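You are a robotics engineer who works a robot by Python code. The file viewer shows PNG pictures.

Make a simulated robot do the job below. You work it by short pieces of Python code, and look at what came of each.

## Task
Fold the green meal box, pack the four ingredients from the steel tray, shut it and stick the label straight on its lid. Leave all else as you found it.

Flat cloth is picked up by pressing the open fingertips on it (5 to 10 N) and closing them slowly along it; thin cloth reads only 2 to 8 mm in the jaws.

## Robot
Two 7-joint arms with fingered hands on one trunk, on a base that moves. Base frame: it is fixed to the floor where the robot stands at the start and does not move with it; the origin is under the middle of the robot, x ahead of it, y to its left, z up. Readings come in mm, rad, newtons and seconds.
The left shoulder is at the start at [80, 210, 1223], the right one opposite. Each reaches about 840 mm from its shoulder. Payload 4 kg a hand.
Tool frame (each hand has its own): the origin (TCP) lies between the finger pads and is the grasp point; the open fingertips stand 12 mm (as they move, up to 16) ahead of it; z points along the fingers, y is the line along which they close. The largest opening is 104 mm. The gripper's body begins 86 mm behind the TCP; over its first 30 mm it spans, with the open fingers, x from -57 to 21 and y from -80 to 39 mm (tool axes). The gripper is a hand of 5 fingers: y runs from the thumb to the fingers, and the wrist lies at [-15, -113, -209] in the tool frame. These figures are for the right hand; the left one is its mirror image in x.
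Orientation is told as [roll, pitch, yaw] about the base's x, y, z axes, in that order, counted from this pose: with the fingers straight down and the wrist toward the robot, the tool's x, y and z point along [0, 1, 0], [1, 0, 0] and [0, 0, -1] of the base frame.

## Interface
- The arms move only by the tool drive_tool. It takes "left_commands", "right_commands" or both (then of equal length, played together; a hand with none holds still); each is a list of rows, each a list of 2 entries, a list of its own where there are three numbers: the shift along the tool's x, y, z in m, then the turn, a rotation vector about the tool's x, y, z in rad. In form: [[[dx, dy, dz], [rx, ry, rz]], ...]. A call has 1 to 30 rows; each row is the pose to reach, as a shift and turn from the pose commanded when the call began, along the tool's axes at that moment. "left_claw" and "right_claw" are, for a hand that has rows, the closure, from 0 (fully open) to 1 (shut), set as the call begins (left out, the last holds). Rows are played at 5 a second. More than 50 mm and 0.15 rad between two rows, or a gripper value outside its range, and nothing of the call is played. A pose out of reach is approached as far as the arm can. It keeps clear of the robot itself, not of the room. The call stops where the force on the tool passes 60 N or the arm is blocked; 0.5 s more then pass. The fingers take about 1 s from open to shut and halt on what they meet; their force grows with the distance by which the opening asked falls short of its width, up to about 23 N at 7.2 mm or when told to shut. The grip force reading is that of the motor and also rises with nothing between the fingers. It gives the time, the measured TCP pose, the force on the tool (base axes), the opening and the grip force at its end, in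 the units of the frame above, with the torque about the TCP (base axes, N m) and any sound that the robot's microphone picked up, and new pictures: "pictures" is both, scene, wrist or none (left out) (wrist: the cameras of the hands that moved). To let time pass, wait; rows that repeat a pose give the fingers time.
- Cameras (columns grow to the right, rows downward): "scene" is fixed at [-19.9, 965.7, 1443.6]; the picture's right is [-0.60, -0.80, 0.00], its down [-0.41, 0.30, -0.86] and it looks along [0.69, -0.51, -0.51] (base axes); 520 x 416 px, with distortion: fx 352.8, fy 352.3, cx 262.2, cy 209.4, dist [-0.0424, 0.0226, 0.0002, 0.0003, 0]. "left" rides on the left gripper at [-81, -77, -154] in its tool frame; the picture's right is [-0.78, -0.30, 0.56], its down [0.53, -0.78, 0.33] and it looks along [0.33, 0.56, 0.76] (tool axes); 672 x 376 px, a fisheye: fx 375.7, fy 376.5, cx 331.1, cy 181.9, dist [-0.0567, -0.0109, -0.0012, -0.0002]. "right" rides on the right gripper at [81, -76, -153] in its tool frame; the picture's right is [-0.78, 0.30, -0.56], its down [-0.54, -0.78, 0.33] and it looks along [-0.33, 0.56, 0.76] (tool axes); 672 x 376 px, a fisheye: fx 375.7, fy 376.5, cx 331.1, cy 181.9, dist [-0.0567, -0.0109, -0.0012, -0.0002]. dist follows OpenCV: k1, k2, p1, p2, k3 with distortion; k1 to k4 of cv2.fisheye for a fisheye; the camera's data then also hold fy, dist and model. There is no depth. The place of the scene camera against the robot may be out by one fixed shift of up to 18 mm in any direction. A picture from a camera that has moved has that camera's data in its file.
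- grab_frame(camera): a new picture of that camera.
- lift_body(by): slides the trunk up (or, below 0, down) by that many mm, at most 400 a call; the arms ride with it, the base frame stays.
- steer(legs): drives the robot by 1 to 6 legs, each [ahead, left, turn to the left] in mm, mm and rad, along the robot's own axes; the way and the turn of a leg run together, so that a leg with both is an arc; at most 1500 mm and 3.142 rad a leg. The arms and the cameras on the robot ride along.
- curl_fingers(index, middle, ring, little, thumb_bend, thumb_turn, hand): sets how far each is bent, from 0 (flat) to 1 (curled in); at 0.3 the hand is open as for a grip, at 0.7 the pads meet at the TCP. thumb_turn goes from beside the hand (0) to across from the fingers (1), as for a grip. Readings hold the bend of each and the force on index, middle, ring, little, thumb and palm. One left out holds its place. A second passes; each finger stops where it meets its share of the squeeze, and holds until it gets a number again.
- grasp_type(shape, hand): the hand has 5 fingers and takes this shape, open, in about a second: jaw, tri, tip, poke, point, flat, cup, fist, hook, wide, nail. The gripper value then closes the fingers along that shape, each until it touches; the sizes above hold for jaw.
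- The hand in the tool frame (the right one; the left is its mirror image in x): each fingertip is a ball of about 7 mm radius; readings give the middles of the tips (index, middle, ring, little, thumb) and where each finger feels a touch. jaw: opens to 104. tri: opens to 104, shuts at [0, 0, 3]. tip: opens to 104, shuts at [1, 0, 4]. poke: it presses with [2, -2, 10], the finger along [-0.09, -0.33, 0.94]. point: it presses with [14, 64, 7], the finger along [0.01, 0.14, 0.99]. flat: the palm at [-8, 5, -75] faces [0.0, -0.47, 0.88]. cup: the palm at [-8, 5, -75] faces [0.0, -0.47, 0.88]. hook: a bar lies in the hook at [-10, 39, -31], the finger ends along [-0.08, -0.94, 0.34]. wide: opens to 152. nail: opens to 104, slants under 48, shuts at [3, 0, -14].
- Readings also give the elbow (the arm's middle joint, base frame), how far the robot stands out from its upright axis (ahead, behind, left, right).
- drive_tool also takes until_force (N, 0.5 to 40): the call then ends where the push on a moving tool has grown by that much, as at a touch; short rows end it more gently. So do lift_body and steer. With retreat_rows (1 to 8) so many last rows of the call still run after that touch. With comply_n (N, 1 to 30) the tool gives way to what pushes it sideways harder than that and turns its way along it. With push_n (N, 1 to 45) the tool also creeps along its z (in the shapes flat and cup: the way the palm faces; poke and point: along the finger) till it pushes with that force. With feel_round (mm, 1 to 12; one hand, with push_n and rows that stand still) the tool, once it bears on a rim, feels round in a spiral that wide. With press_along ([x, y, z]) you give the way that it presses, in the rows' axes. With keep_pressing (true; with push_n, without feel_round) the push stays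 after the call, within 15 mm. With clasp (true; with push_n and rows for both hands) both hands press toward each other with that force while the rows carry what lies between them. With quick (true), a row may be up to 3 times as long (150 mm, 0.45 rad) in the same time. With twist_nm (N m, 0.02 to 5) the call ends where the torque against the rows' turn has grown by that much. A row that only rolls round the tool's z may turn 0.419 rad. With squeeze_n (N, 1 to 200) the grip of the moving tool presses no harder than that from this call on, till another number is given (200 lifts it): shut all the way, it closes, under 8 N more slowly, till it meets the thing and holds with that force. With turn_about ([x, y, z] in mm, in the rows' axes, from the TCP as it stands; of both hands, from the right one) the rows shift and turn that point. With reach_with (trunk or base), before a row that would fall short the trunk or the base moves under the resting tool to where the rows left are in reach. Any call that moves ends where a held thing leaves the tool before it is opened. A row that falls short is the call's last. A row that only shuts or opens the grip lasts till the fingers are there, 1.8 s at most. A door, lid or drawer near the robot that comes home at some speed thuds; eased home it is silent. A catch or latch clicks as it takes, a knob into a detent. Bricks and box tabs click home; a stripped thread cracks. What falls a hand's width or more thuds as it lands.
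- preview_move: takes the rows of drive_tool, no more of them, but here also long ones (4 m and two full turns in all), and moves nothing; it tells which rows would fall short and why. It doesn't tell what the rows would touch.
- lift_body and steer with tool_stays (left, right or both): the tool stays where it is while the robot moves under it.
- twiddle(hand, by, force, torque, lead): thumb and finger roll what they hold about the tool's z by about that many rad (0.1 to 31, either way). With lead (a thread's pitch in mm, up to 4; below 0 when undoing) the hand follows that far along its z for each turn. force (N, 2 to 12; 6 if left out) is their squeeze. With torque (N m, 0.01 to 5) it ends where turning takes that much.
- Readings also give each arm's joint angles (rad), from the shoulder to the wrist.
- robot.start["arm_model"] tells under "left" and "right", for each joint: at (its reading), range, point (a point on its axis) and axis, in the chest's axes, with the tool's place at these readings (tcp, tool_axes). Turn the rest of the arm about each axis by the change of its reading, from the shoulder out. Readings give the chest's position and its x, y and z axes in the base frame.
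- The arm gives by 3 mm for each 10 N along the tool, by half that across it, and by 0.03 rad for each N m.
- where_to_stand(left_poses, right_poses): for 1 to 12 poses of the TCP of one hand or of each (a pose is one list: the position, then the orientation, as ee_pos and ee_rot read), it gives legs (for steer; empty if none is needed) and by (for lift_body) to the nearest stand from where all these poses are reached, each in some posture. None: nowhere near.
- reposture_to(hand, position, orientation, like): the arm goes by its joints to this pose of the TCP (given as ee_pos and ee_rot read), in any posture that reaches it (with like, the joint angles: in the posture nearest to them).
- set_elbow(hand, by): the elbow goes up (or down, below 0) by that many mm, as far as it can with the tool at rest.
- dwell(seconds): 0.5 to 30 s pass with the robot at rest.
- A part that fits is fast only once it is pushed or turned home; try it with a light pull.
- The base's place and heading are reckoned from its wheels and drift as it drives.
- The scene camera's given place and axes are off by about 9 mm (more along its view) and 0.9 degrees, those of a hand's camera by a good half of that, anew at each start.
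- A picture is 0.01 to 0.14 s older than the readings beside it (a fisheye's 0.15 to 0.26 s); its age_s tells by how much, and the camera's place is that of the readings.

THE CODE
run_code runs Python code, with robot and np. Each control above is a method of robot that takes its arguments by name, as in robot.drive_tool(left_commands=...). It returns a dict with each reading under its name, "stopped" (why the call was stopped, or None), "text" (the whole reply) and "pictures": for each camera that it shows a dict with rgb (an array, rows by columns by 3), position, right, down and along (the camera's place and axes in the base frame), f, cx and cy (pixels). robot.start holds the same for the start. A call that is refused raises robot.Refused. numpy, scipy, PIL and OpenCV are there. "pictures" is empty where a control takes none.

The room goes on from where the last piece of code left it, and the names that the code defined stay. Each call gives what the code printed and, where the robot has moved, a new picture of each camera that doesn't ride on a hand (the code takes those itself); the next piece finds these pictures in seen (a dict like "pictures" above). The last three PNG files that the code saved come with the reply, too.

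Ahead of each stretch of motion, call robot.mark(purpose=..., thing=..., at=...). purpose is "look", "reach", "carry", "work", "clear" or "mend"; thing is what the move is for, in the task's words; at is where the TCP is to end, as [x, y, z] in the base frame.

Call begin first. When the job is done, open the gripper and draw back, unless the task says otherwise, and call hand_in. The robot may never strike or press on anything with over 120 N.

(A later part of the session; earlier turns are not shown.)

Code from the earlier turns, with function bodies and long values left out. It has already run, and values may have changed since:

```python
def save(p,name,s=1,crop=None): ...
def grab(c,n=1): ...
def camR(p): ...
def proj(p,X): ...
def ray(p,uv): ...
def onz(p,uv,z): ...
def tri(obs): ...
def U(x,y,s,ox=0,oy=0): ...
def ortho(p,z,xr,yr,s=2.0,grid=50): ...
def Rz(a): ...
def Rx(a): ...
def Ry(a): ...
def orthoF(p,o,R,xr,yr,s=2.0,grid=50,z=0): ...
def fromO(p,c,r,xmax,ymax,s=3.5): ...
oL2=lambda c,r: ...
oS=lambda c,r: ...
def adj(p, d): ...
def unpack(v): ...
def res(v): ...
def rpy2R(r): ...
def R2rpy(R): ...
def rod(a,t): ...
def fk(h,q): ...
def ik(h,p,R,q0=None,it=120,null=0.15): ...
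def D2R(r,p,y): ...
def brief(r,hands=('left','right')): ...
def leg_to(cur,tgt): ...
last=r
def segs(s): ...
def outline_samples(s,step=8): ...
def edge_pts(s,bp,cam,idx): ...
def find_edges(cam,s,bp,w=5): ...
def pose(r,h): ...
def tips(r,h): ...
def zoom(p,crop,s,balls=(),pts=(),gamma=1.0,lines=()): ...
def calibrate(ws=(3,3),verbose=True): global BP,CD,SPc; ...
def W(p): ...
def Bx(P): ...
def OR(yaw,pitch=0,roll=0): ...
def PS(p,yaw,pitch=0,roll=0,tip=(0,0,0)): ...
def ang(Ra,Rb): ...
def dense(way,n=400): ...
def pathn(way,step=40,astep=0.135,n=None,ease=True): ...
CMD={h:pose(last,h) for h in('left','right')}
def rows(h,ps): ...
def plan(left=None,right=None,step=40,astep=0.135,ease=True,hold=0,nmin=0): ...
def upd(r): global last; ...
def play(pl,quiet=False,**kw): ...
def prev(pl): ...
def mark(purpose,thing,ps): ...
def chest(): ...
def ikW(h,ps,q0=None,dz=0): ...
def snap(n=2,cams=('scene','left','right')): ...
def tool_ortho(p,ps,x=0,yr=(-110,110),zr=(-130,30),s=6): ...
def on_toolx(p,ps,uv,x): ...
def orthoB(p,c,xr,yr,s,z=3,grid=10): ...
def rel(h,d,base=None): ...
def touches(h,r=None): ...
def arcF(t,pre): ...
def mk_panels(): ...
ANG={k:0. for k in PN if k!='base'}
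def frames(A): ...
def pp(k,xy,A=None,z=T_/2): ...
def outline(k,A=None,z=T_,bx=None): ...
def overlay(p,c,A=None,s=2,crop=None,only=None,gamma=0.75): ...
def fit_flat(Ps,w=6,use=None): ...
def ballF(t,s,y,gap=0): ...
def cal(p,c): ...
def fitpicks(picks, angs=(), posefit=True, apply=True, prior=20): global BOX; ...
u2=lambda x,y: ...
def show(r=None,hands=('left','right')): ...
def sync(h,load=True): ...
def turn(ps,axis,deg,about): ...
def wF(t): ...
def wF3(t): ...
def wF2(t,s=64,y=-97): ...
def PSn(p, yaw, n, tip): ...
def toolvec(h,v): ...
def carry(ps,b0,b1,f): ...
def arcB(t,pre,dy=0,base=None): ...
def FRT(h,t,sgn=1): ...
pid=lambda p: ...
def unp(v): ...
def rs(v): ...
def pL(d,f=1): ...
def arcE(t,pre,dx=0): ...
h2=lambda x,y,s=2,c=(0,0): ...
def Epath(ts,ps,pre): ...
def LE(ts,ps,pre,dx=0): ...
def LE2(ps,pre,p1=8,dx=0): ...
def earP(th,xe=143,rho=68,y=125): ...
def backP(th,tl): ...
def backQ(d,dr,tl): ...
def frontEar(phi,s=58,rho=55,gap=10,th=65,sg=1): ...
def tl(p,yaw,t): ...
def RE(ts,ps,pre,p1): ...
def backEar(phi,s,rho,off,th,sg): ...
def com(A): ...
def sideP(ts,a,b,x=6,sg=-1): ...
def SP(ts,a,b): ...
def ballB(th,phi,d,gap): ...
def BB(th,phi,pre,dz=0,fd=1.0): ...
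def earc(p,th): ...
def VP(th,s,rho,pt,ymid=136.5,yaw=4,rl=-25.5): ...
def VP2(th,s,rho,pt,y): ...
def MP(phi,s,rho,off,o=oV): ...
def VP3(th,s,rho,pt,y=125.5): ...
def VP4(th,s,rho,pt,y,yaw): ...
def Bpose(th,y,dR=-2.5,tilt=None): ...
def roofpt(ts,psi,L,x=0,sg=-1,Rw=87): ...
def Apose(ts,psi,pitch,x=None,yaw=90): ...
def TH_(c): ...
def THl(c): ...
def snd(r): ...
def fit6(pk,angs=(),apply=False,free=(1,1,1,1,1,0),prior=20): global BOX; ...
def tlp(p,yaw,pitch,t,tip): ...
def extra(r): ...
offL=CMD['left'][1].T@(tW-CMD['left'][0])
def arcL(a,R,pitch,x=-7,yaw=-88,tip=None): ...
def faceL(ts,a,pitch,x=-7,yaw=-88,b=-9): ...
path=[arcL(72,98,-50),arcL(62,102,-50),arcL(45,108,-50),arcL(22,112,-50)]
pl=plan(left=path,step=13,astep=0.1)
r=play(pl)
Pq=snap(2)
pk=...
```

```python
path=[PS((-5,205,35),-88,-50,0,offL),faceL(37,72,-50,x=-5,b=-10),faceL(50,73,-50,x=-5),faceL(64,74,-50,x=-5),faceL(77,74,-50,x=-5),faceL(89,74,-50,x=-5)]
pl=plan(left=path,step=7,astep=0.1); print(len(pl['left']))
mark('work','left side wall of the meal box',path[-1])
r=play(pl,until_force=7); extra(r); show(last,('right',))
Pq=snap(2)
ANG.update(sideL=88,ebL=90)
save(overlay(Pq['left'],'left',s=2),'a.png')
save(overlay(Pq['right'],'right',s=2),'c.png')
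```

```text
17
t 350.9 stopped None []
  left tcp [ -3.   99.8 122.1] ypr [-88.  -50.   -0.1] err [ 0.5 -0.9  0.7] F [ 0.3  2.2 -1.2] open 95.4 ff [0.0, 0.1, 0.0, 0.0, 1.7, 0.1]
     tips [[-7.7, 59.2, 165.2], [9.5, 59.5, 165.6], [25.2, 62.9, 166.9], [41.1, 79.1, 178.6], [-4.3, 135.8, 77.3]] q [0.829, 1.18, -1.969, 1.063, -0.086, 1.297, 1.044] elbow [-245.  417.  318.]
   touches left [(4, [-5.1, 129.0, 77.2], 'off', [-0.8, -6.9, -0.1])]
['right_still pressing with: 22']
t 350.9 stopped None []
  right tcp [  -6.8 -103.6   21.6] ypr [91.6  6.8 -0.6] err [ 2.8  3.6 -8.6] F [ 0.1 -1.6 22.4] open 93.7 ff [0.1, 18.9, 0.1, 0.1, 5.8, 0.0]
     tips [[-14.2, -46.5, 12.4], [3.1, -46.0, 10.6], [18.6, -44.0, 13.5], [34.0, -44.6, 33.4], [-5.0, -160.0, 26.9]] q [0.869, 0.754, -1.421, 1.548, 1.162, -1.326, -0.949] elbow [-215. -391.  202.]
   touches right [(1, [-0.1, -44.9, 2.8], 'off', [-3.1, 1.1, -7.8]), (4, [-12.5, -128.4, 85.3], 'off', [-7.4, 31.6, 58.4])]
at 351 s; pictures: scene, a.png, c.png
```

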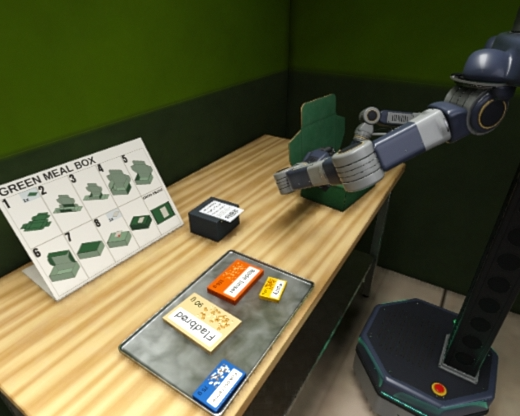

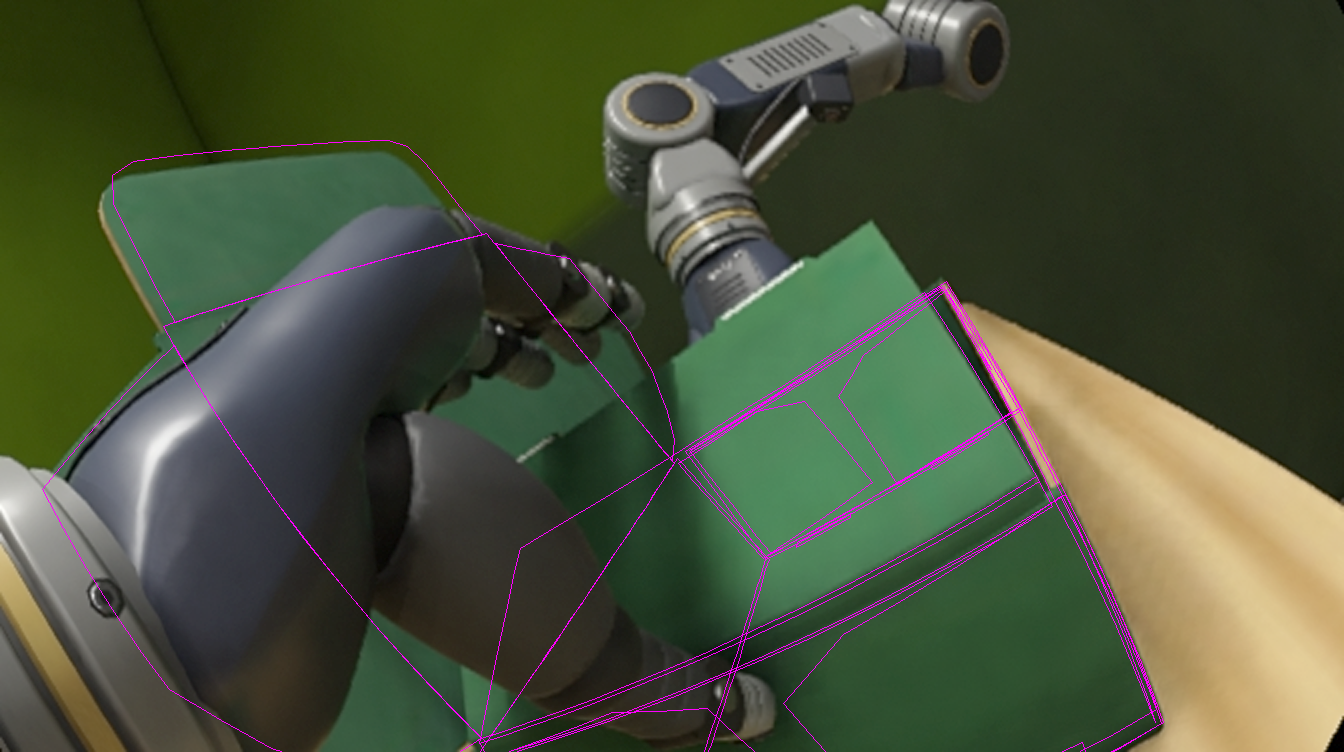

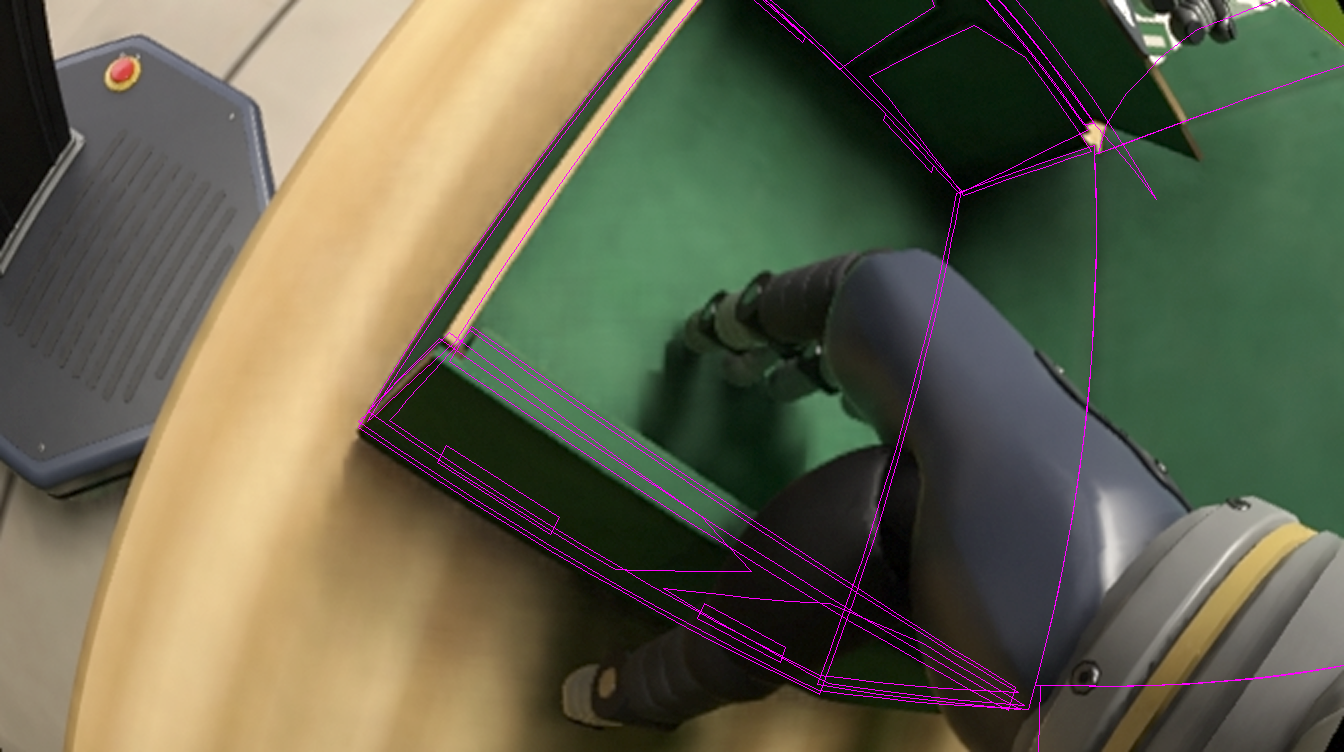

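```python
sync('left',False)
s2=PS((-5,136.5,73),-89,-47,0,TH_(0.42))
pl=plan(left=[s2],step=3.2,ease=False); print(len(pl['left']))
mark('work','left inner wall of the meal box',s2)
r=play(pl,left_claw=0.42,squeeze_n=200); print(r['left_bend'],r['left_fingertips']); extra(r)
ok=r['stopped'] is None and np.linalg.norm(r['left_force'])<8
if ok:
    s3=[PS((-5,137,71),-90,-32,0,THl(0.5)),PS((-5,137.5,62),-90,-10,0,THl(0.6))]
    pl=plan(left=s3,step=7,astep=0.065)
    mark('work','left inner wall of the meal box',s3[-1])
    r=play(pl,left_claw=0.6); print(r['left_bend'],r['left_fingertips']); extra(r)
show(last,('right',))
Pq=snap(2)
ANG.update(sideL=89,topL=30,inL=92)
save(overlay(Pq['left'],'left',s=2),'a.png')
save(overlay(Pq['right'],'right',s=2),'c.png')
```

```text
8
t 353.1 stopped None []
  left tcp [ -3.6 113.  102.1] ypr [-89.1 -46.9   0.1] err [ 1.  -0.3 -1.5] F [-0.6  3.   0.7] open 60.5 ff [0.2, 0.0, 0.0, 0.0, 2.3, 0.1]
     tips [[-9.6, 86.1, 125.1], [8.0, 85.4, 126.4], [24.1, 90.9, 126.5], [40.7, 98.9, 135.9], [-3.5, 137.6, 72.4]] q [0.812, 1.18, -1.99, 1.007, -0.117, 1.321, 1.031] elbow [-241.  417.  315.]
   touches left [(4, [-4.4, 130.3, 72.9], 'off', [-0.9, -7.4, 0.5])]
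[0.48, 0.47, 0.5, 0.5, 0.45, 1.0] [[-6.5, 35.1, 3.9], [11.1, 36.7, 3.7], [27.3, 33.2, -0.1], [44.1, 34.8, -12.2], [0.4, -38.5, 2.3]]
['right_still pressing with: 22']
t 355.9 stopped None []
  left tcp [ -5.2 106.7  72. ] ypr [-89.9 -10.1   0.1] err [-0.2 -0.1  1. ] F [1.5 2.8 2. ] open 40.6 ff [0.3, 0.8, 0.0, 0.0, 2.1, 0.1]
     tips [[-10.8, 80.7, 73.4], [5.5, 79.0, 73.3], [22.0, 84.8, 76.2], [36.2, 84.3, 88.3], [-5.3, 135.4, 63.7]] q [0.637, 1.573, -2.218, 1.346, -0.311, 0.787, 1.361] elbow [-186.  396.  436.]
   touches left [(0, [-11.9, 83.8, 67.3], 'off', [-1.1, 3.1, -6.0]), (1, [7.5, 78.6, 65.2], 'off', [2.0, -0.4, -8.0]), (4, [-5.8, 129.6, 64.1], 'off', [-0.5, -5.8, 0.3])]
[0.56, 0.55, 0.58, 0.58, 0.54, 1.0] [[-5.7, 25.8, 3.2], [10.6, 27.5, 3.6], [27.1, 22.4, -0.3], [41.4, 25.0, -12.1], [-0.1, -29.7, 3.1]]
['right_still pressing with: 22']
t 355.9 stopped None []
  right tcp [  -7.8 -104.8   21.4] ypr [91.3  7.3 -0.7] err [ 1.9  2.5 -8.8] F [ 0.1 -4.2 22.4] open 94.1 ff [0.0, 20.7, 0.0, 0.1, 2.6, 0.1]
     tips [[-14.9, -47.7, 11.6], [1.7, -46.6, 10.0], [17.9, -45.3, 12.7], [33.3, -45.8, 32.7], [-6.7, -159.6, 26.5]] q [0.869, 0.756, -1.422, 1.548, 1.157, -1.33, -0.942] elbow [-213. -392.  204.]
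   touches right [(1, [-0.6, -43.9, 2.9], 'off', [-2.3, 2.7, -7.1]), (4, [-12.9, -128.1, 84.5], 'off', [-6.1, 31.5, 58.0])]
at 356 s; pictures: scene, a.png, c.png
```

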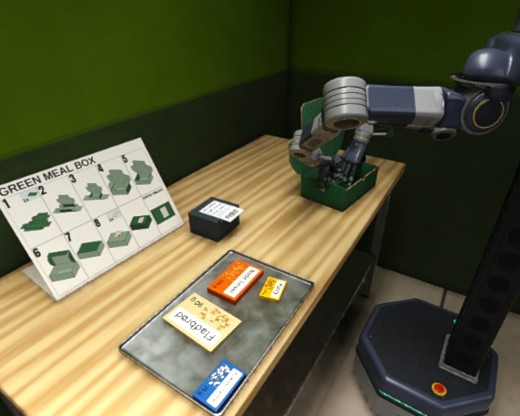

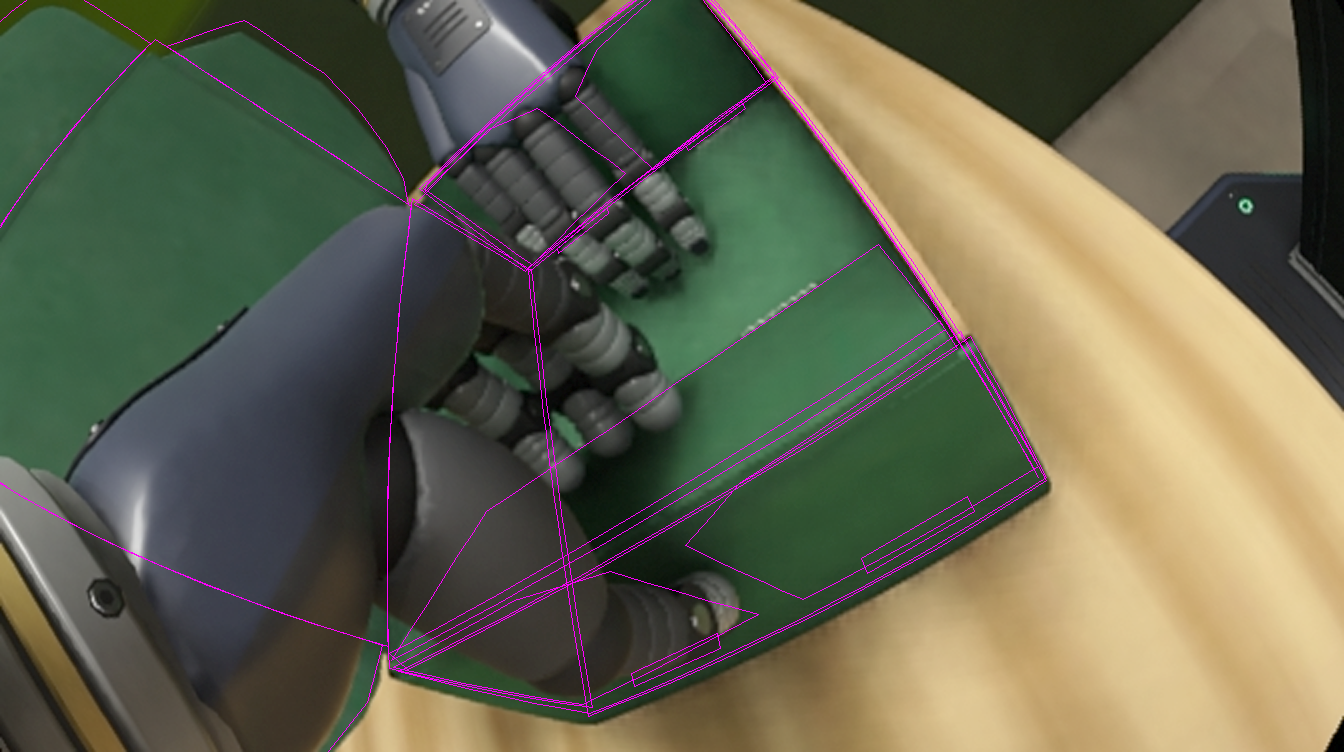

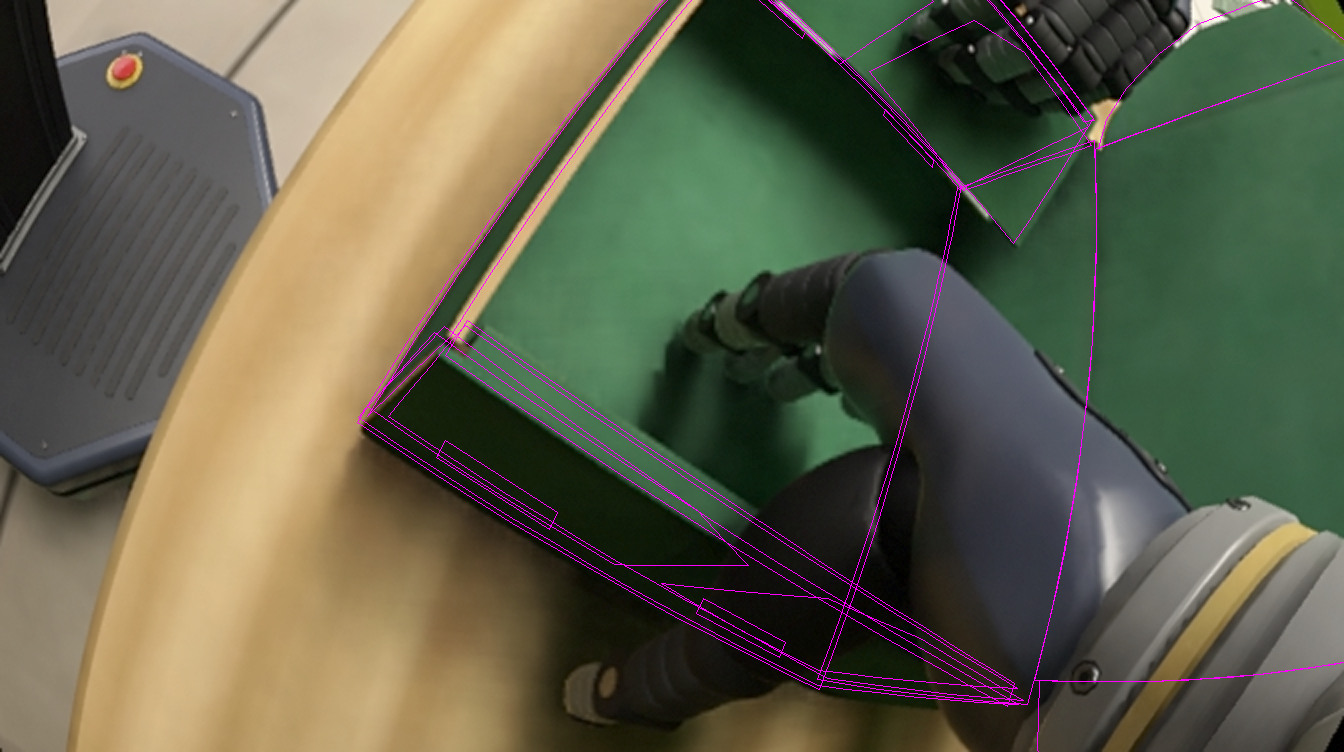

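```python
s4=[PS((-5,137.5,52),-90,-9,0,THl(0.7)),PS((-5,137.5,34),-90,-9,0,THl(0.8))]
pl=plan(left=s4,step=3.5,astep=0.05,ease=False); print(len(pl['left']))
mark('work','left inner wall of the meal box',s4[-1])
r=play(pl,left_claw=0.8,until_force=18); print(r['left_bend'],r['left_fingertips']); extra(r)
Pq=snap(2)
ANG.update(sideL=89,topL=45,inL=105)
save(overlay(Pq['left'],'left',s=2),'a.png')
save(overlay(Pq['right'],'right',s=3,crop=(350,0,672,200)),'c.png')
```

```text
10
t 358.7 stopped stopped in row 10 (left hand): the force on the tool changed by as much as was asked; the commanded pose now lies on the row's line, as far along as the tool got []
  left tcp [ -3.6 118.8  51.9] ypr [-89.7  -8.9   0. ] err [-0.3  0.9  1.3] F [-2.3  5.2  4.1] open 21.1 ff [7.7, 3.2, 0.7, 0.0, 16.9, 0.0]
     tips [[-10.7, 104.1, 51.3], [7.6, 104.6, 51.0], [22.9, 104.1, 55.2], [38.0, 107.1, 66.2], [-3.9, 134.3, 48.5]] q [0.634, 1.534, -2.241, 1.3, -0.328, 0.789, 1.337] elbow [-182.  398.  424.]
   touches left [(0, [-10.1, 109.2, 49.4], 'off', [0.6, 5.1, -1.9]), (1, [6.9, 109.0, 49.2], 'off', [-0.7, 4.4, -1.8]), (2, [23.4, 109.5, 53.2], 'off', [0.5, 5.4, -2.0]), (4, [-3.3, 129.7, 48.7], 'off', [0.6, -4.6, 0.2])]
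[0.66, 0.65, 0.65, 0.67, 0.62, 1.0] [[-7.2, 14.4, 2.9], [11.1, 14.0, 3.1], [26.4, 15.2, -0.9], [41.5, 14.0, -12.3], [-0.3, -15.8, 1.0]]
['right_still pressing with: 22', "stopped in row 10 (left hand): the force on the tool changed by as much as was asked; the commanded pose now lies on the row's line, as far along as the tool got"]
at 359 s; pictures: scene, a.png, c.png
```

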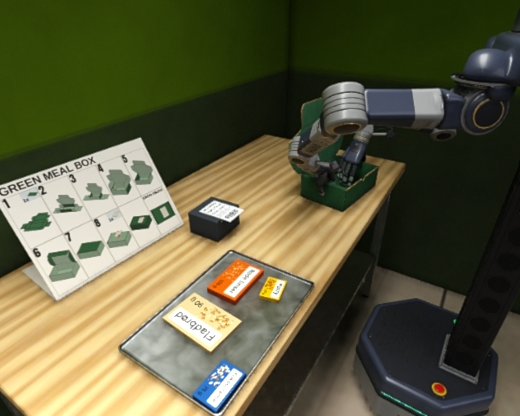

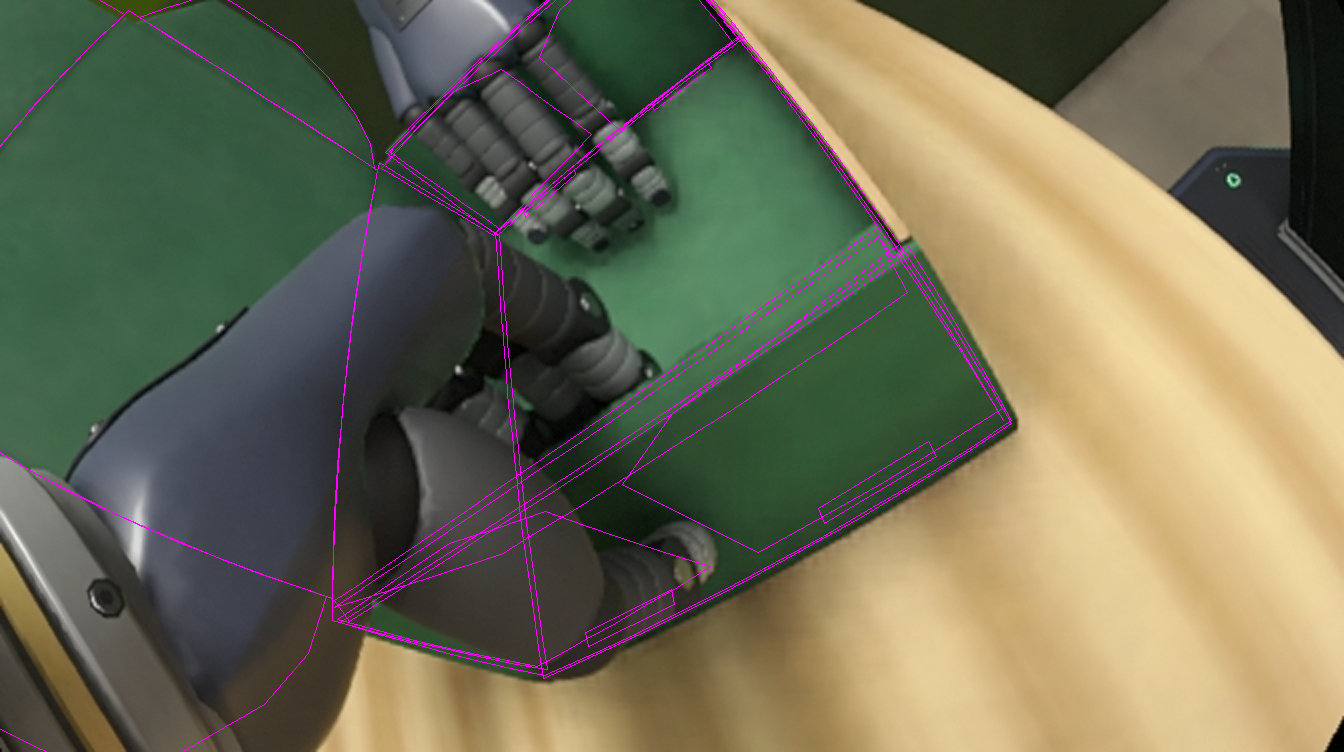

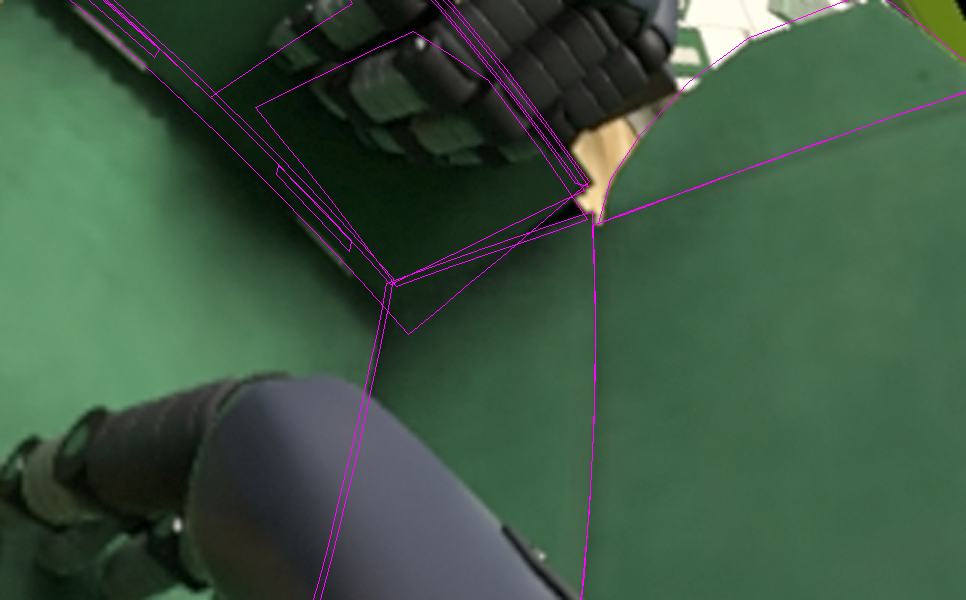

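```python
sync('left',False)
s5=[PS((-4,121,36),-90,-10,0),PS((-4,122.5,22),-90,-11,0),PS((-4,123,12),-90,-11,0)]
pl=plan(left=s5,step=2.8,astep=0.05,ease=False); print(len(pl['left']))
mark('work','left inner wall of the meal box',s5[-1])
r=play(pl,left_claw=1.0,squeeze_n=12,until_force=32); print(r['left_bend'],r['left_fingertips']); extra(r); show(last,('right',))
Pq=snap(2)
ANG.update(sideL=90,topL=60,inL=112)
save(overlay(Pq['left'],'left',s=2),'a.png')
save(zoom(cal(Pq['right'],'right'),(350,0,600,150),4,gamma=0.55),'c.png')
```

```text
15
t 362.3 stopped None []
  left tcp [ -4.1 121.5  15.6] ypr [-89.9 -10.9   0.2] err [-0.1 -1.5  3.6] F [ 1.5  2.8 10.9] open 21.6 ff [3.7, 1.3, 0.5, 1.5, 9.7, 0.1]
     tips [[-10.4, 108.1, 15.3], [6.9, 107.3, 16.9], [22.3, 108.8, 19.0], [37.3, 110.2, 30.5], [-2.7, 135.0, 11.4]] q [0.637, 1.414, -2.239, 1.196, -0.335, 0.822, 1.246] elbow [-187.  394.  391.]
   touches left [(0, [-10.1, 112.7, 14.6], 'off', [0.3, 4.6, -0.7]), (1, [6.6, 114.2, 15.7], 'off', [-0.3, 6.9, -1.1]), (2, [22.6, 114.4, 18.0], 'off', [0.3, 5.6, -1.0]), (3, [37.5, 115.7, 30.4], 'off', [0.2, 5.5, -0.0]), (4, [-2.7, 129.2, 12.8], 'off', [0.0, -5.7, 1.4])]
[0.67, 0.66, 0.65, 0.67, 0.61, 1.0] [[-6.3, 13.1, 2.8], [11.0, 14.2, 1.5], [26.4, 13.2, -0.8], [41.5, 14.0, -12.3], [1.4, -14.0, 1.6]]
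['right_still pressing with: 22']
t 362.3 stopped None []
  right tcp [  -7.6 -104.7   21.4] ypr [91.3  7.2 -0.7] err [ 2.   2.6 -8.8] F [-0.7 -2.6 22. ] open 92.9 ff [0.1, 20.8, 0.0, 0.0, 1.2, 0.0]
     tips [[-14.8, -47.6, 11.8], [1.8, -46.5, 10.2], [18.0, -45.2, 12.9], [33.4, -45.8, 32.9], [-6.7, -159.6, 26.5]] q [0.867, 0.756, -1.422, 1.546, 1.157, -1.328, -0.941] elbow [-215. -388.  204.]
   touches right [(1, [-0.2, -44.5, 2.9], 'off', [-2.0, 2.0, -7.3]), (4, [-13.3, -128.9, 83.7], 'off', [-6.6, 30.6, 57.2])]
at 362 s; pictures: scene, a.png, c.png
```

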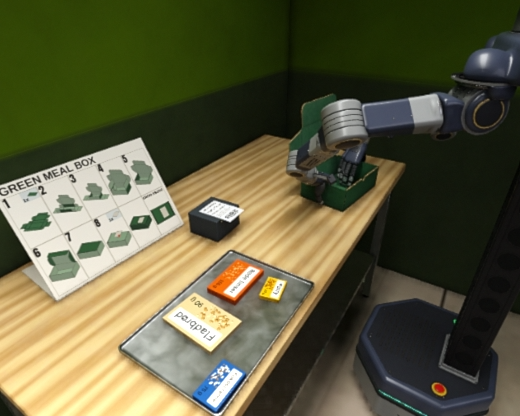

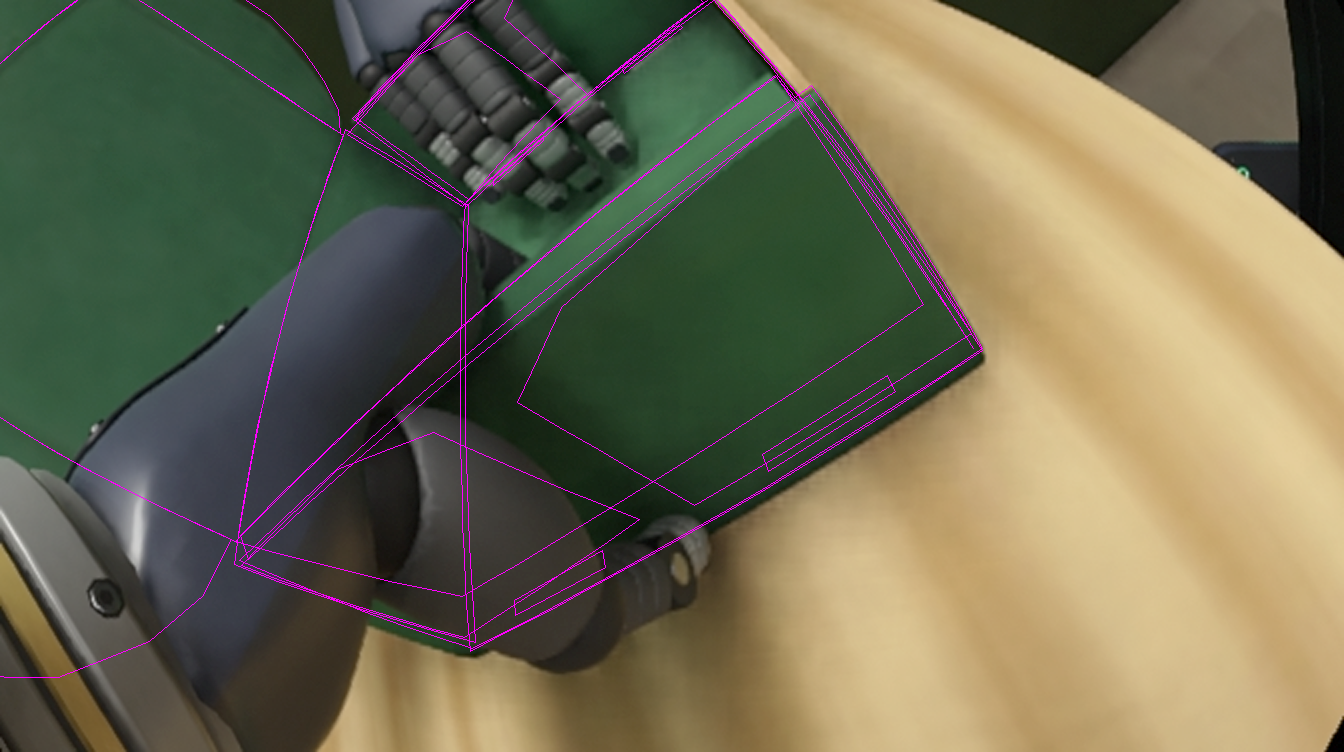

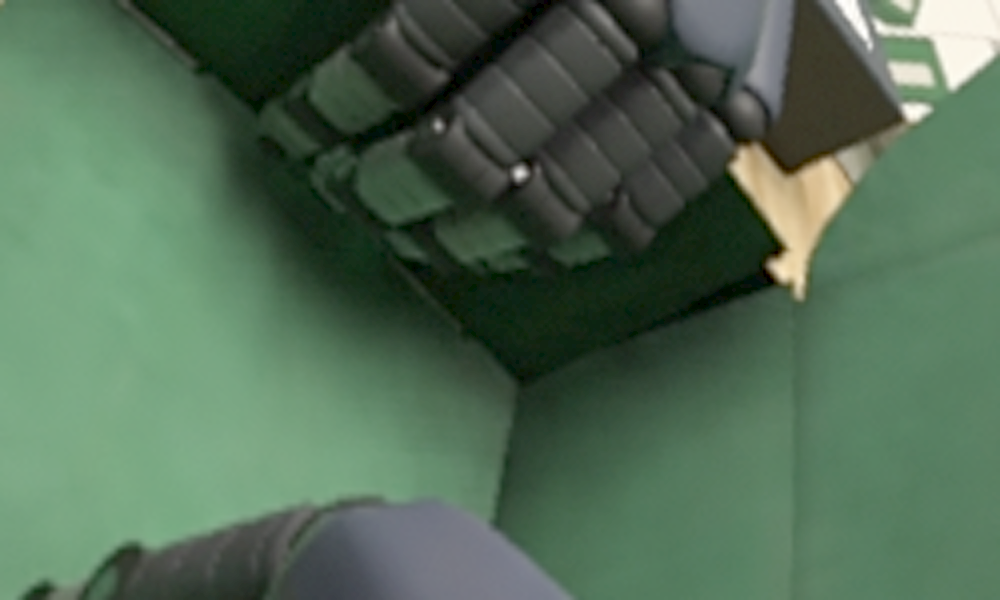

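```python
cur=CMD['left']
tw=Bx(cur[0]+cur[1]@np.array([1.4,-14,1.6]))
s6=turn(cur,(0,1,0),12,tw); s6=turn(s6,(1,0,0),-2,tw); s6=rel('left',[0,2,1],s6)
print(Bx(s6[0]).round(1),[Bx(s6[0]+s6[1]@np.array(t)).round(0).tolist() for t in [(1.4,-14,1.6),(26,13,-1),(45,12,-75),(58,30,-85),(15,-113,-209)]])
pl=plan(left=[s6],step=3,astep=0.02,ease=False); print(len(pl['left'])); prev(pl)
mark('work','top of the left side wall of the meal box',s6)
r=play(pl,left_claw=1.0,squeeze_n=18,until_force=30); print(r['left_bend'],r['left_fingertips']); extra(r); print(r['left_touch'])
Pq=snap(2)
save(overlay(Pq['left'],'left',s=2),'a.png')
save(zoom(cal(Pq['right'],'right'),(350,0,600,150),4,gamma=0.55),'c.png')
```

```text
[ -3.1 125.2  13.7] [[-3.0, 138.0, 9.0], [23.0, 113.0, 12.0], [57.0, 130.0, 78.0], [72.0, 115.0, 89.0], [50.0, 282.0, 185.0]]
11
11 rows: every row is in reach
t 367.1 stopped None []
  left tcp [ -5.4 122.2  18.7] ypr [-90.1 -12.2  -8.1] err [-2.3 -3.   5. ] F [-11.    3.8  16.3] open 12.9 ff [2.8, 0.0, 0.0, 11.9, 13.6, 15.5]
     tips [[-10.9, 115.6, 19.1], [5.6, 112.6, 17.8], [21.2, 111.1, 18.2], [37.7, 111.7, 27.5], [-3.4, 134.7, 14.0]] q [0.548, 1.388, -2.241, 1.021, -0.297, 1.026, 1.309] elbow [-172.  376.  383.]
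   touches left [(0, [-9.6, 120.3, 18.5], 'off', [1.3, 4.7, -0.6]), (3, [53.7, 121.7, 87.8], 'off', [16.0, 9.9, 60.2]), (4, [-3.9, 130.4, 14.0], 'off', [-0.4, -4.3, 0.1])]
[0.71, 0.7, 0.68, 0.68, 0.63, 1.0] [[-5.3, 6.5, 1.8], [11.3, 9.2, 1.3], [26.8, 10.7, -1.0], [41.8, 12.0, -12.5], [2.2, -13.2, 1.7]]
['right_still pressing with: 22']
[[-4.1, 1.8, 1.2], None, None, [49.0, 15.0, -75.1], [1.9, -9.0, 2.6]]
at 367 s; pictures: scene, a.png, c.png
```

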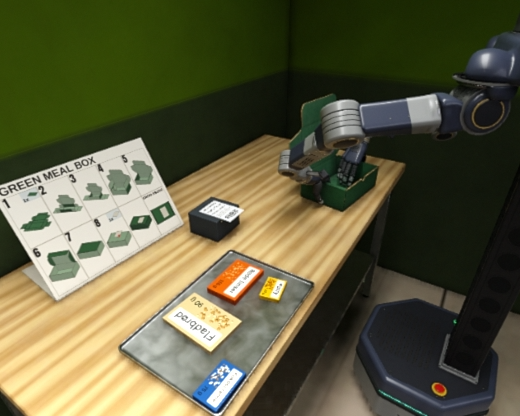

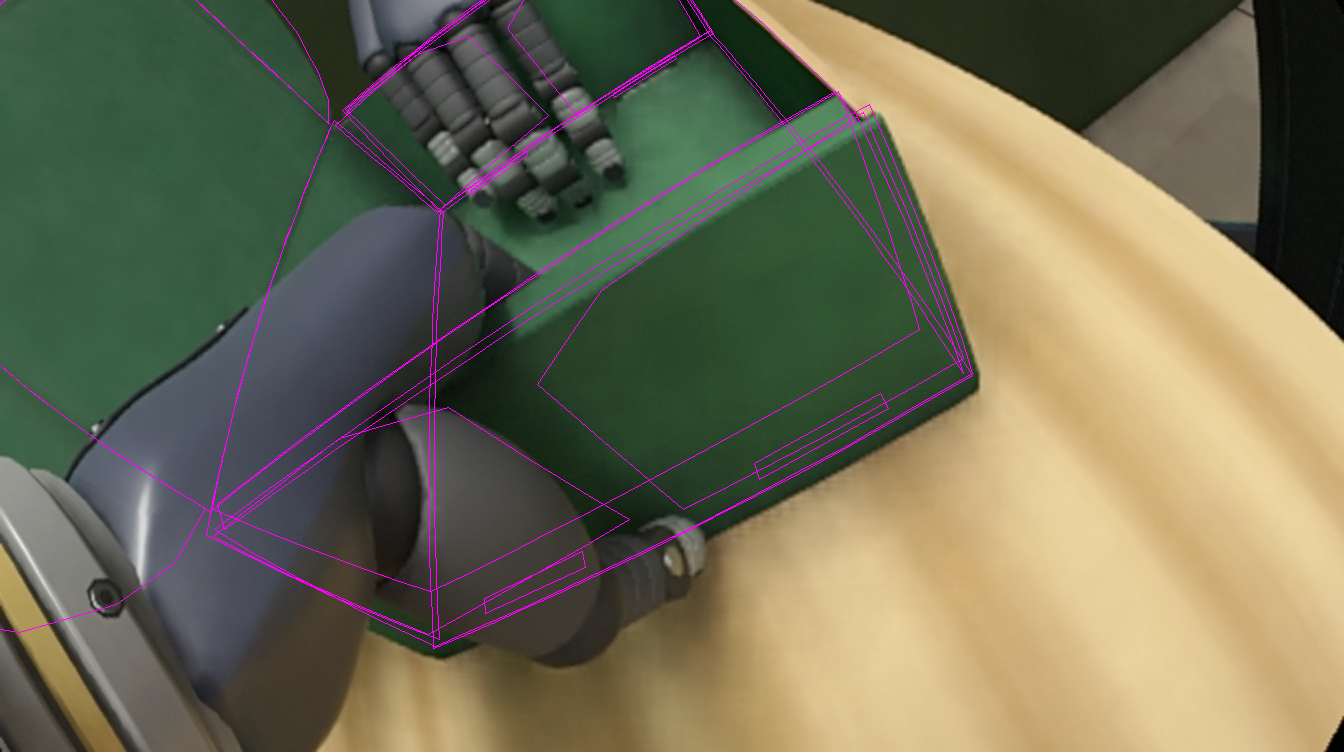

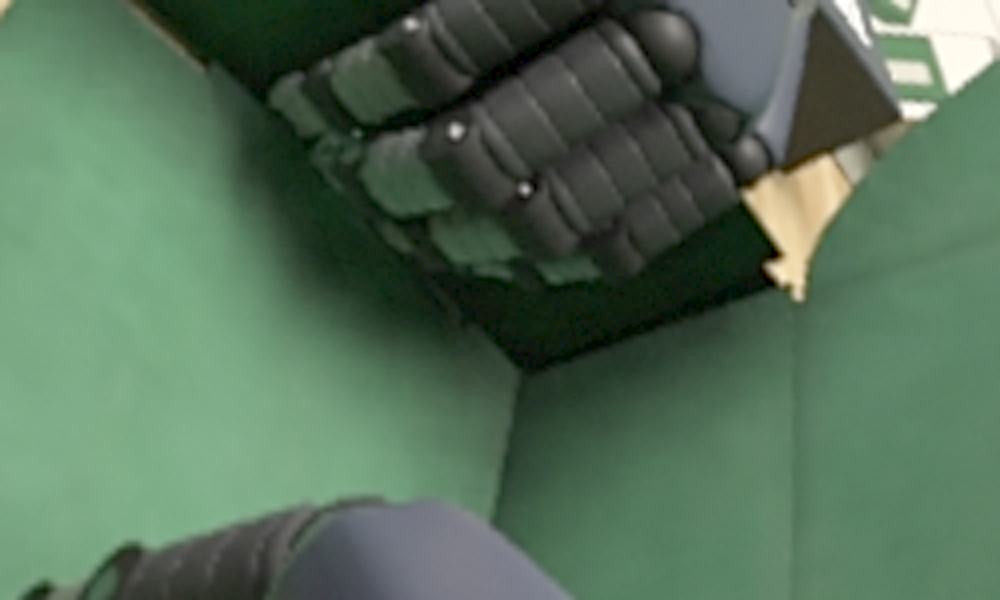

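```python
s7=rel('left',[-3,0,-16])
pl=plan(left=[s7],step=1.3,ease=False); print(len(pl['left']))
mark('work','top of the left side wall of the meal box',s7)
r=play(pl,until_force=35); print(r['left_bend'],r['left_fingertips']); extra(r); print(r['left_touch'])
Pq=snap(2)
save(zoom(cal(Pq['right'],'right'),(350,0,600,150),4,gamma=0.55),'c.png')
```

```text
13
t 370.4 stopped None ['heard: click, click']
  left tcp [ -3.9 122.3  14.2] ypr [-90.5 -12.   -7.3] err [-0.4  2.  12.7] F [-8.1  4.4 43.6] open 14.2 ff [4.0, 0.1, 0.1, 15.0, 20.8, 24.6]
     tips [[-9.4, 115.7, 14.5], [7.1, 112.6, 13.5], [22.8, 111.1, 14.1], [39.7, 112.2, 24.3], [-2.8, 134.7, 10.6]] q [0.559, 1.36, -2.204, 1.009, -0.356, 1.028, 1.319] elbow [-175.  377.  372.]
   touches left [(0, [-9.0, 120.6, 14.4], 'off', [0.4, 4.9, -0.1]), (3, [54.2, 120.8, 84.1], 'off', [14.5, 8.6, 59.8]), (4, [-2.8, 129.8, 10.8], 'off', [-0.0, -4.9, 0.2])]
[0.71, 0.7, 0.68, 0.68, 0.63, 1.0] [[-5.3, 6.5, 1.8], [11.3, 9.2, 1.3], [26.8, 10.7, -1.0], [42.3, 11.6, -13.3], [1.1, -12.9, 0.8]]
['right_still pressing with: 22', 'heard: click, click']
[[-5.1, 1.7, 0.8], None, None, [49.0, 15.5, -75.0], [1.2, -8.1, 1.6]]
at 370 s; pictures: scene, c.png
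```

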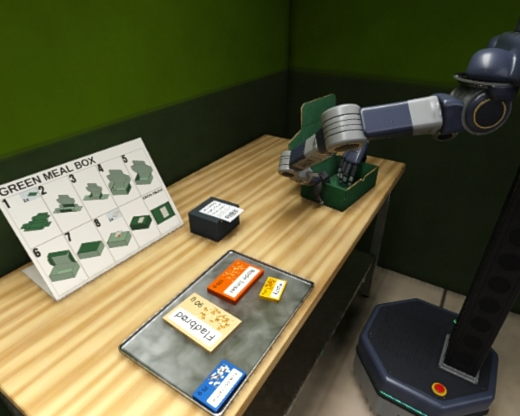

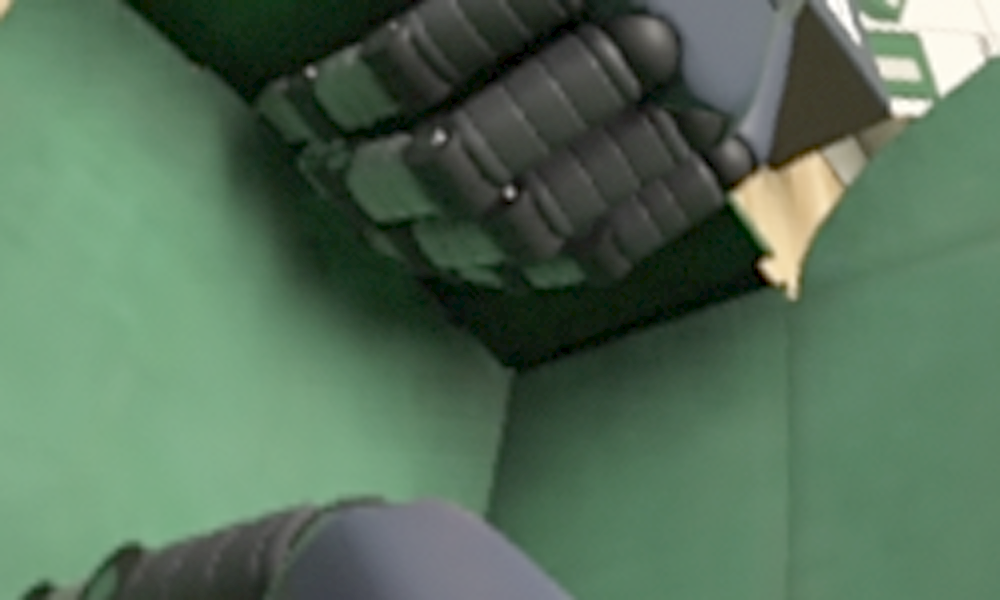

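```python
ANG.update(sideL=90,topL=90,inL=90,efL=90,ebL=90)
up=[PS((-4,122,19),-90,-12,-5),PS((-4,123,24),-90,-11,-2)]
mark('clear','left side wall of the meal box',PS((-6,135,125),-80,-8))
r=play(plan(left=up,step=6,ease=False,hold=2),left_claw=0.6,squeeze_n=200); extra(r); print(r['left_fingertips'])
if max(r['left_finger forces'])<2:
    up=[PS((-4,125,100),-90,-8,0),PS((-15,150,135),-75,-8,0)]
    pl=plan(left=up,step=25,astep=0.1)
    r=play(pl); extra(r)
Pq=snap(3)
save(overlay(Pq['left'],'left',s=2),'a.png')
save(overlay(Pq['right'],'right',s=2),'c.png')
save(zoom(cal(Pq['scene'],'scene'),(100,180,340,416),4),'b.png')
```

```text
t 372.2 stopped None []
  left tcp [ -6.  125.   18.6] ypr [-89.4 -10.2  -2.5] err [-2.   2.  -5.4] F [-0.1 -0.8  0.2] open 40.8 ff [0.1, 0.1, 0.0, 0.0, 0.0, 0.0]
     tips [[-11.6, 96.8, 19.3], [5.7, 96.6, 19.7], [21.2, 97.1, 21.9], [36.3, 97.9, 33.8], [-6.1, 153.0, 11.2]] q [0.637, 1.408, -2.215, 1.18, -0.393, 0.866, 1.323] elbow [-189.  397.  387.]
     mean F [-0.02 -0.04 -0.39]
['right_still pressing with: 22']
[[-5.7, 27.8, 4.5], [11.5, 28.2, 3.5], [26.9, 28.3, 0.6], [41.5, 29.8, -11.9], [0.2, -28.9, 2.3]]
t 374.5 stopped None []
  left tcp [-15.  148.3 131. ] ypr [-74.3  -6.8  -0.4] err [ 0.  -1.7 -4. ] F [0.4 0.  0.2] open 40.8 ff [0.0, 0.0, 0.1, 0.0, 0.0, 0.0]
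     tips [[-12.9, 119.7, 129.8], [3.8, 124.1, 130.8], [18.6, 128.4, 133.5], [32.7, 132.4, 146.0], [-22.3, 174.7, 125.2]] q [0.915, 1.637, -2.011, 1.606, -0.688, 0.7, 1.868] elbow [-255.  445.  456.]
['right_still pressing with: 22']
at 375 s; pictures: scene, a.png, c.png, b.png
```

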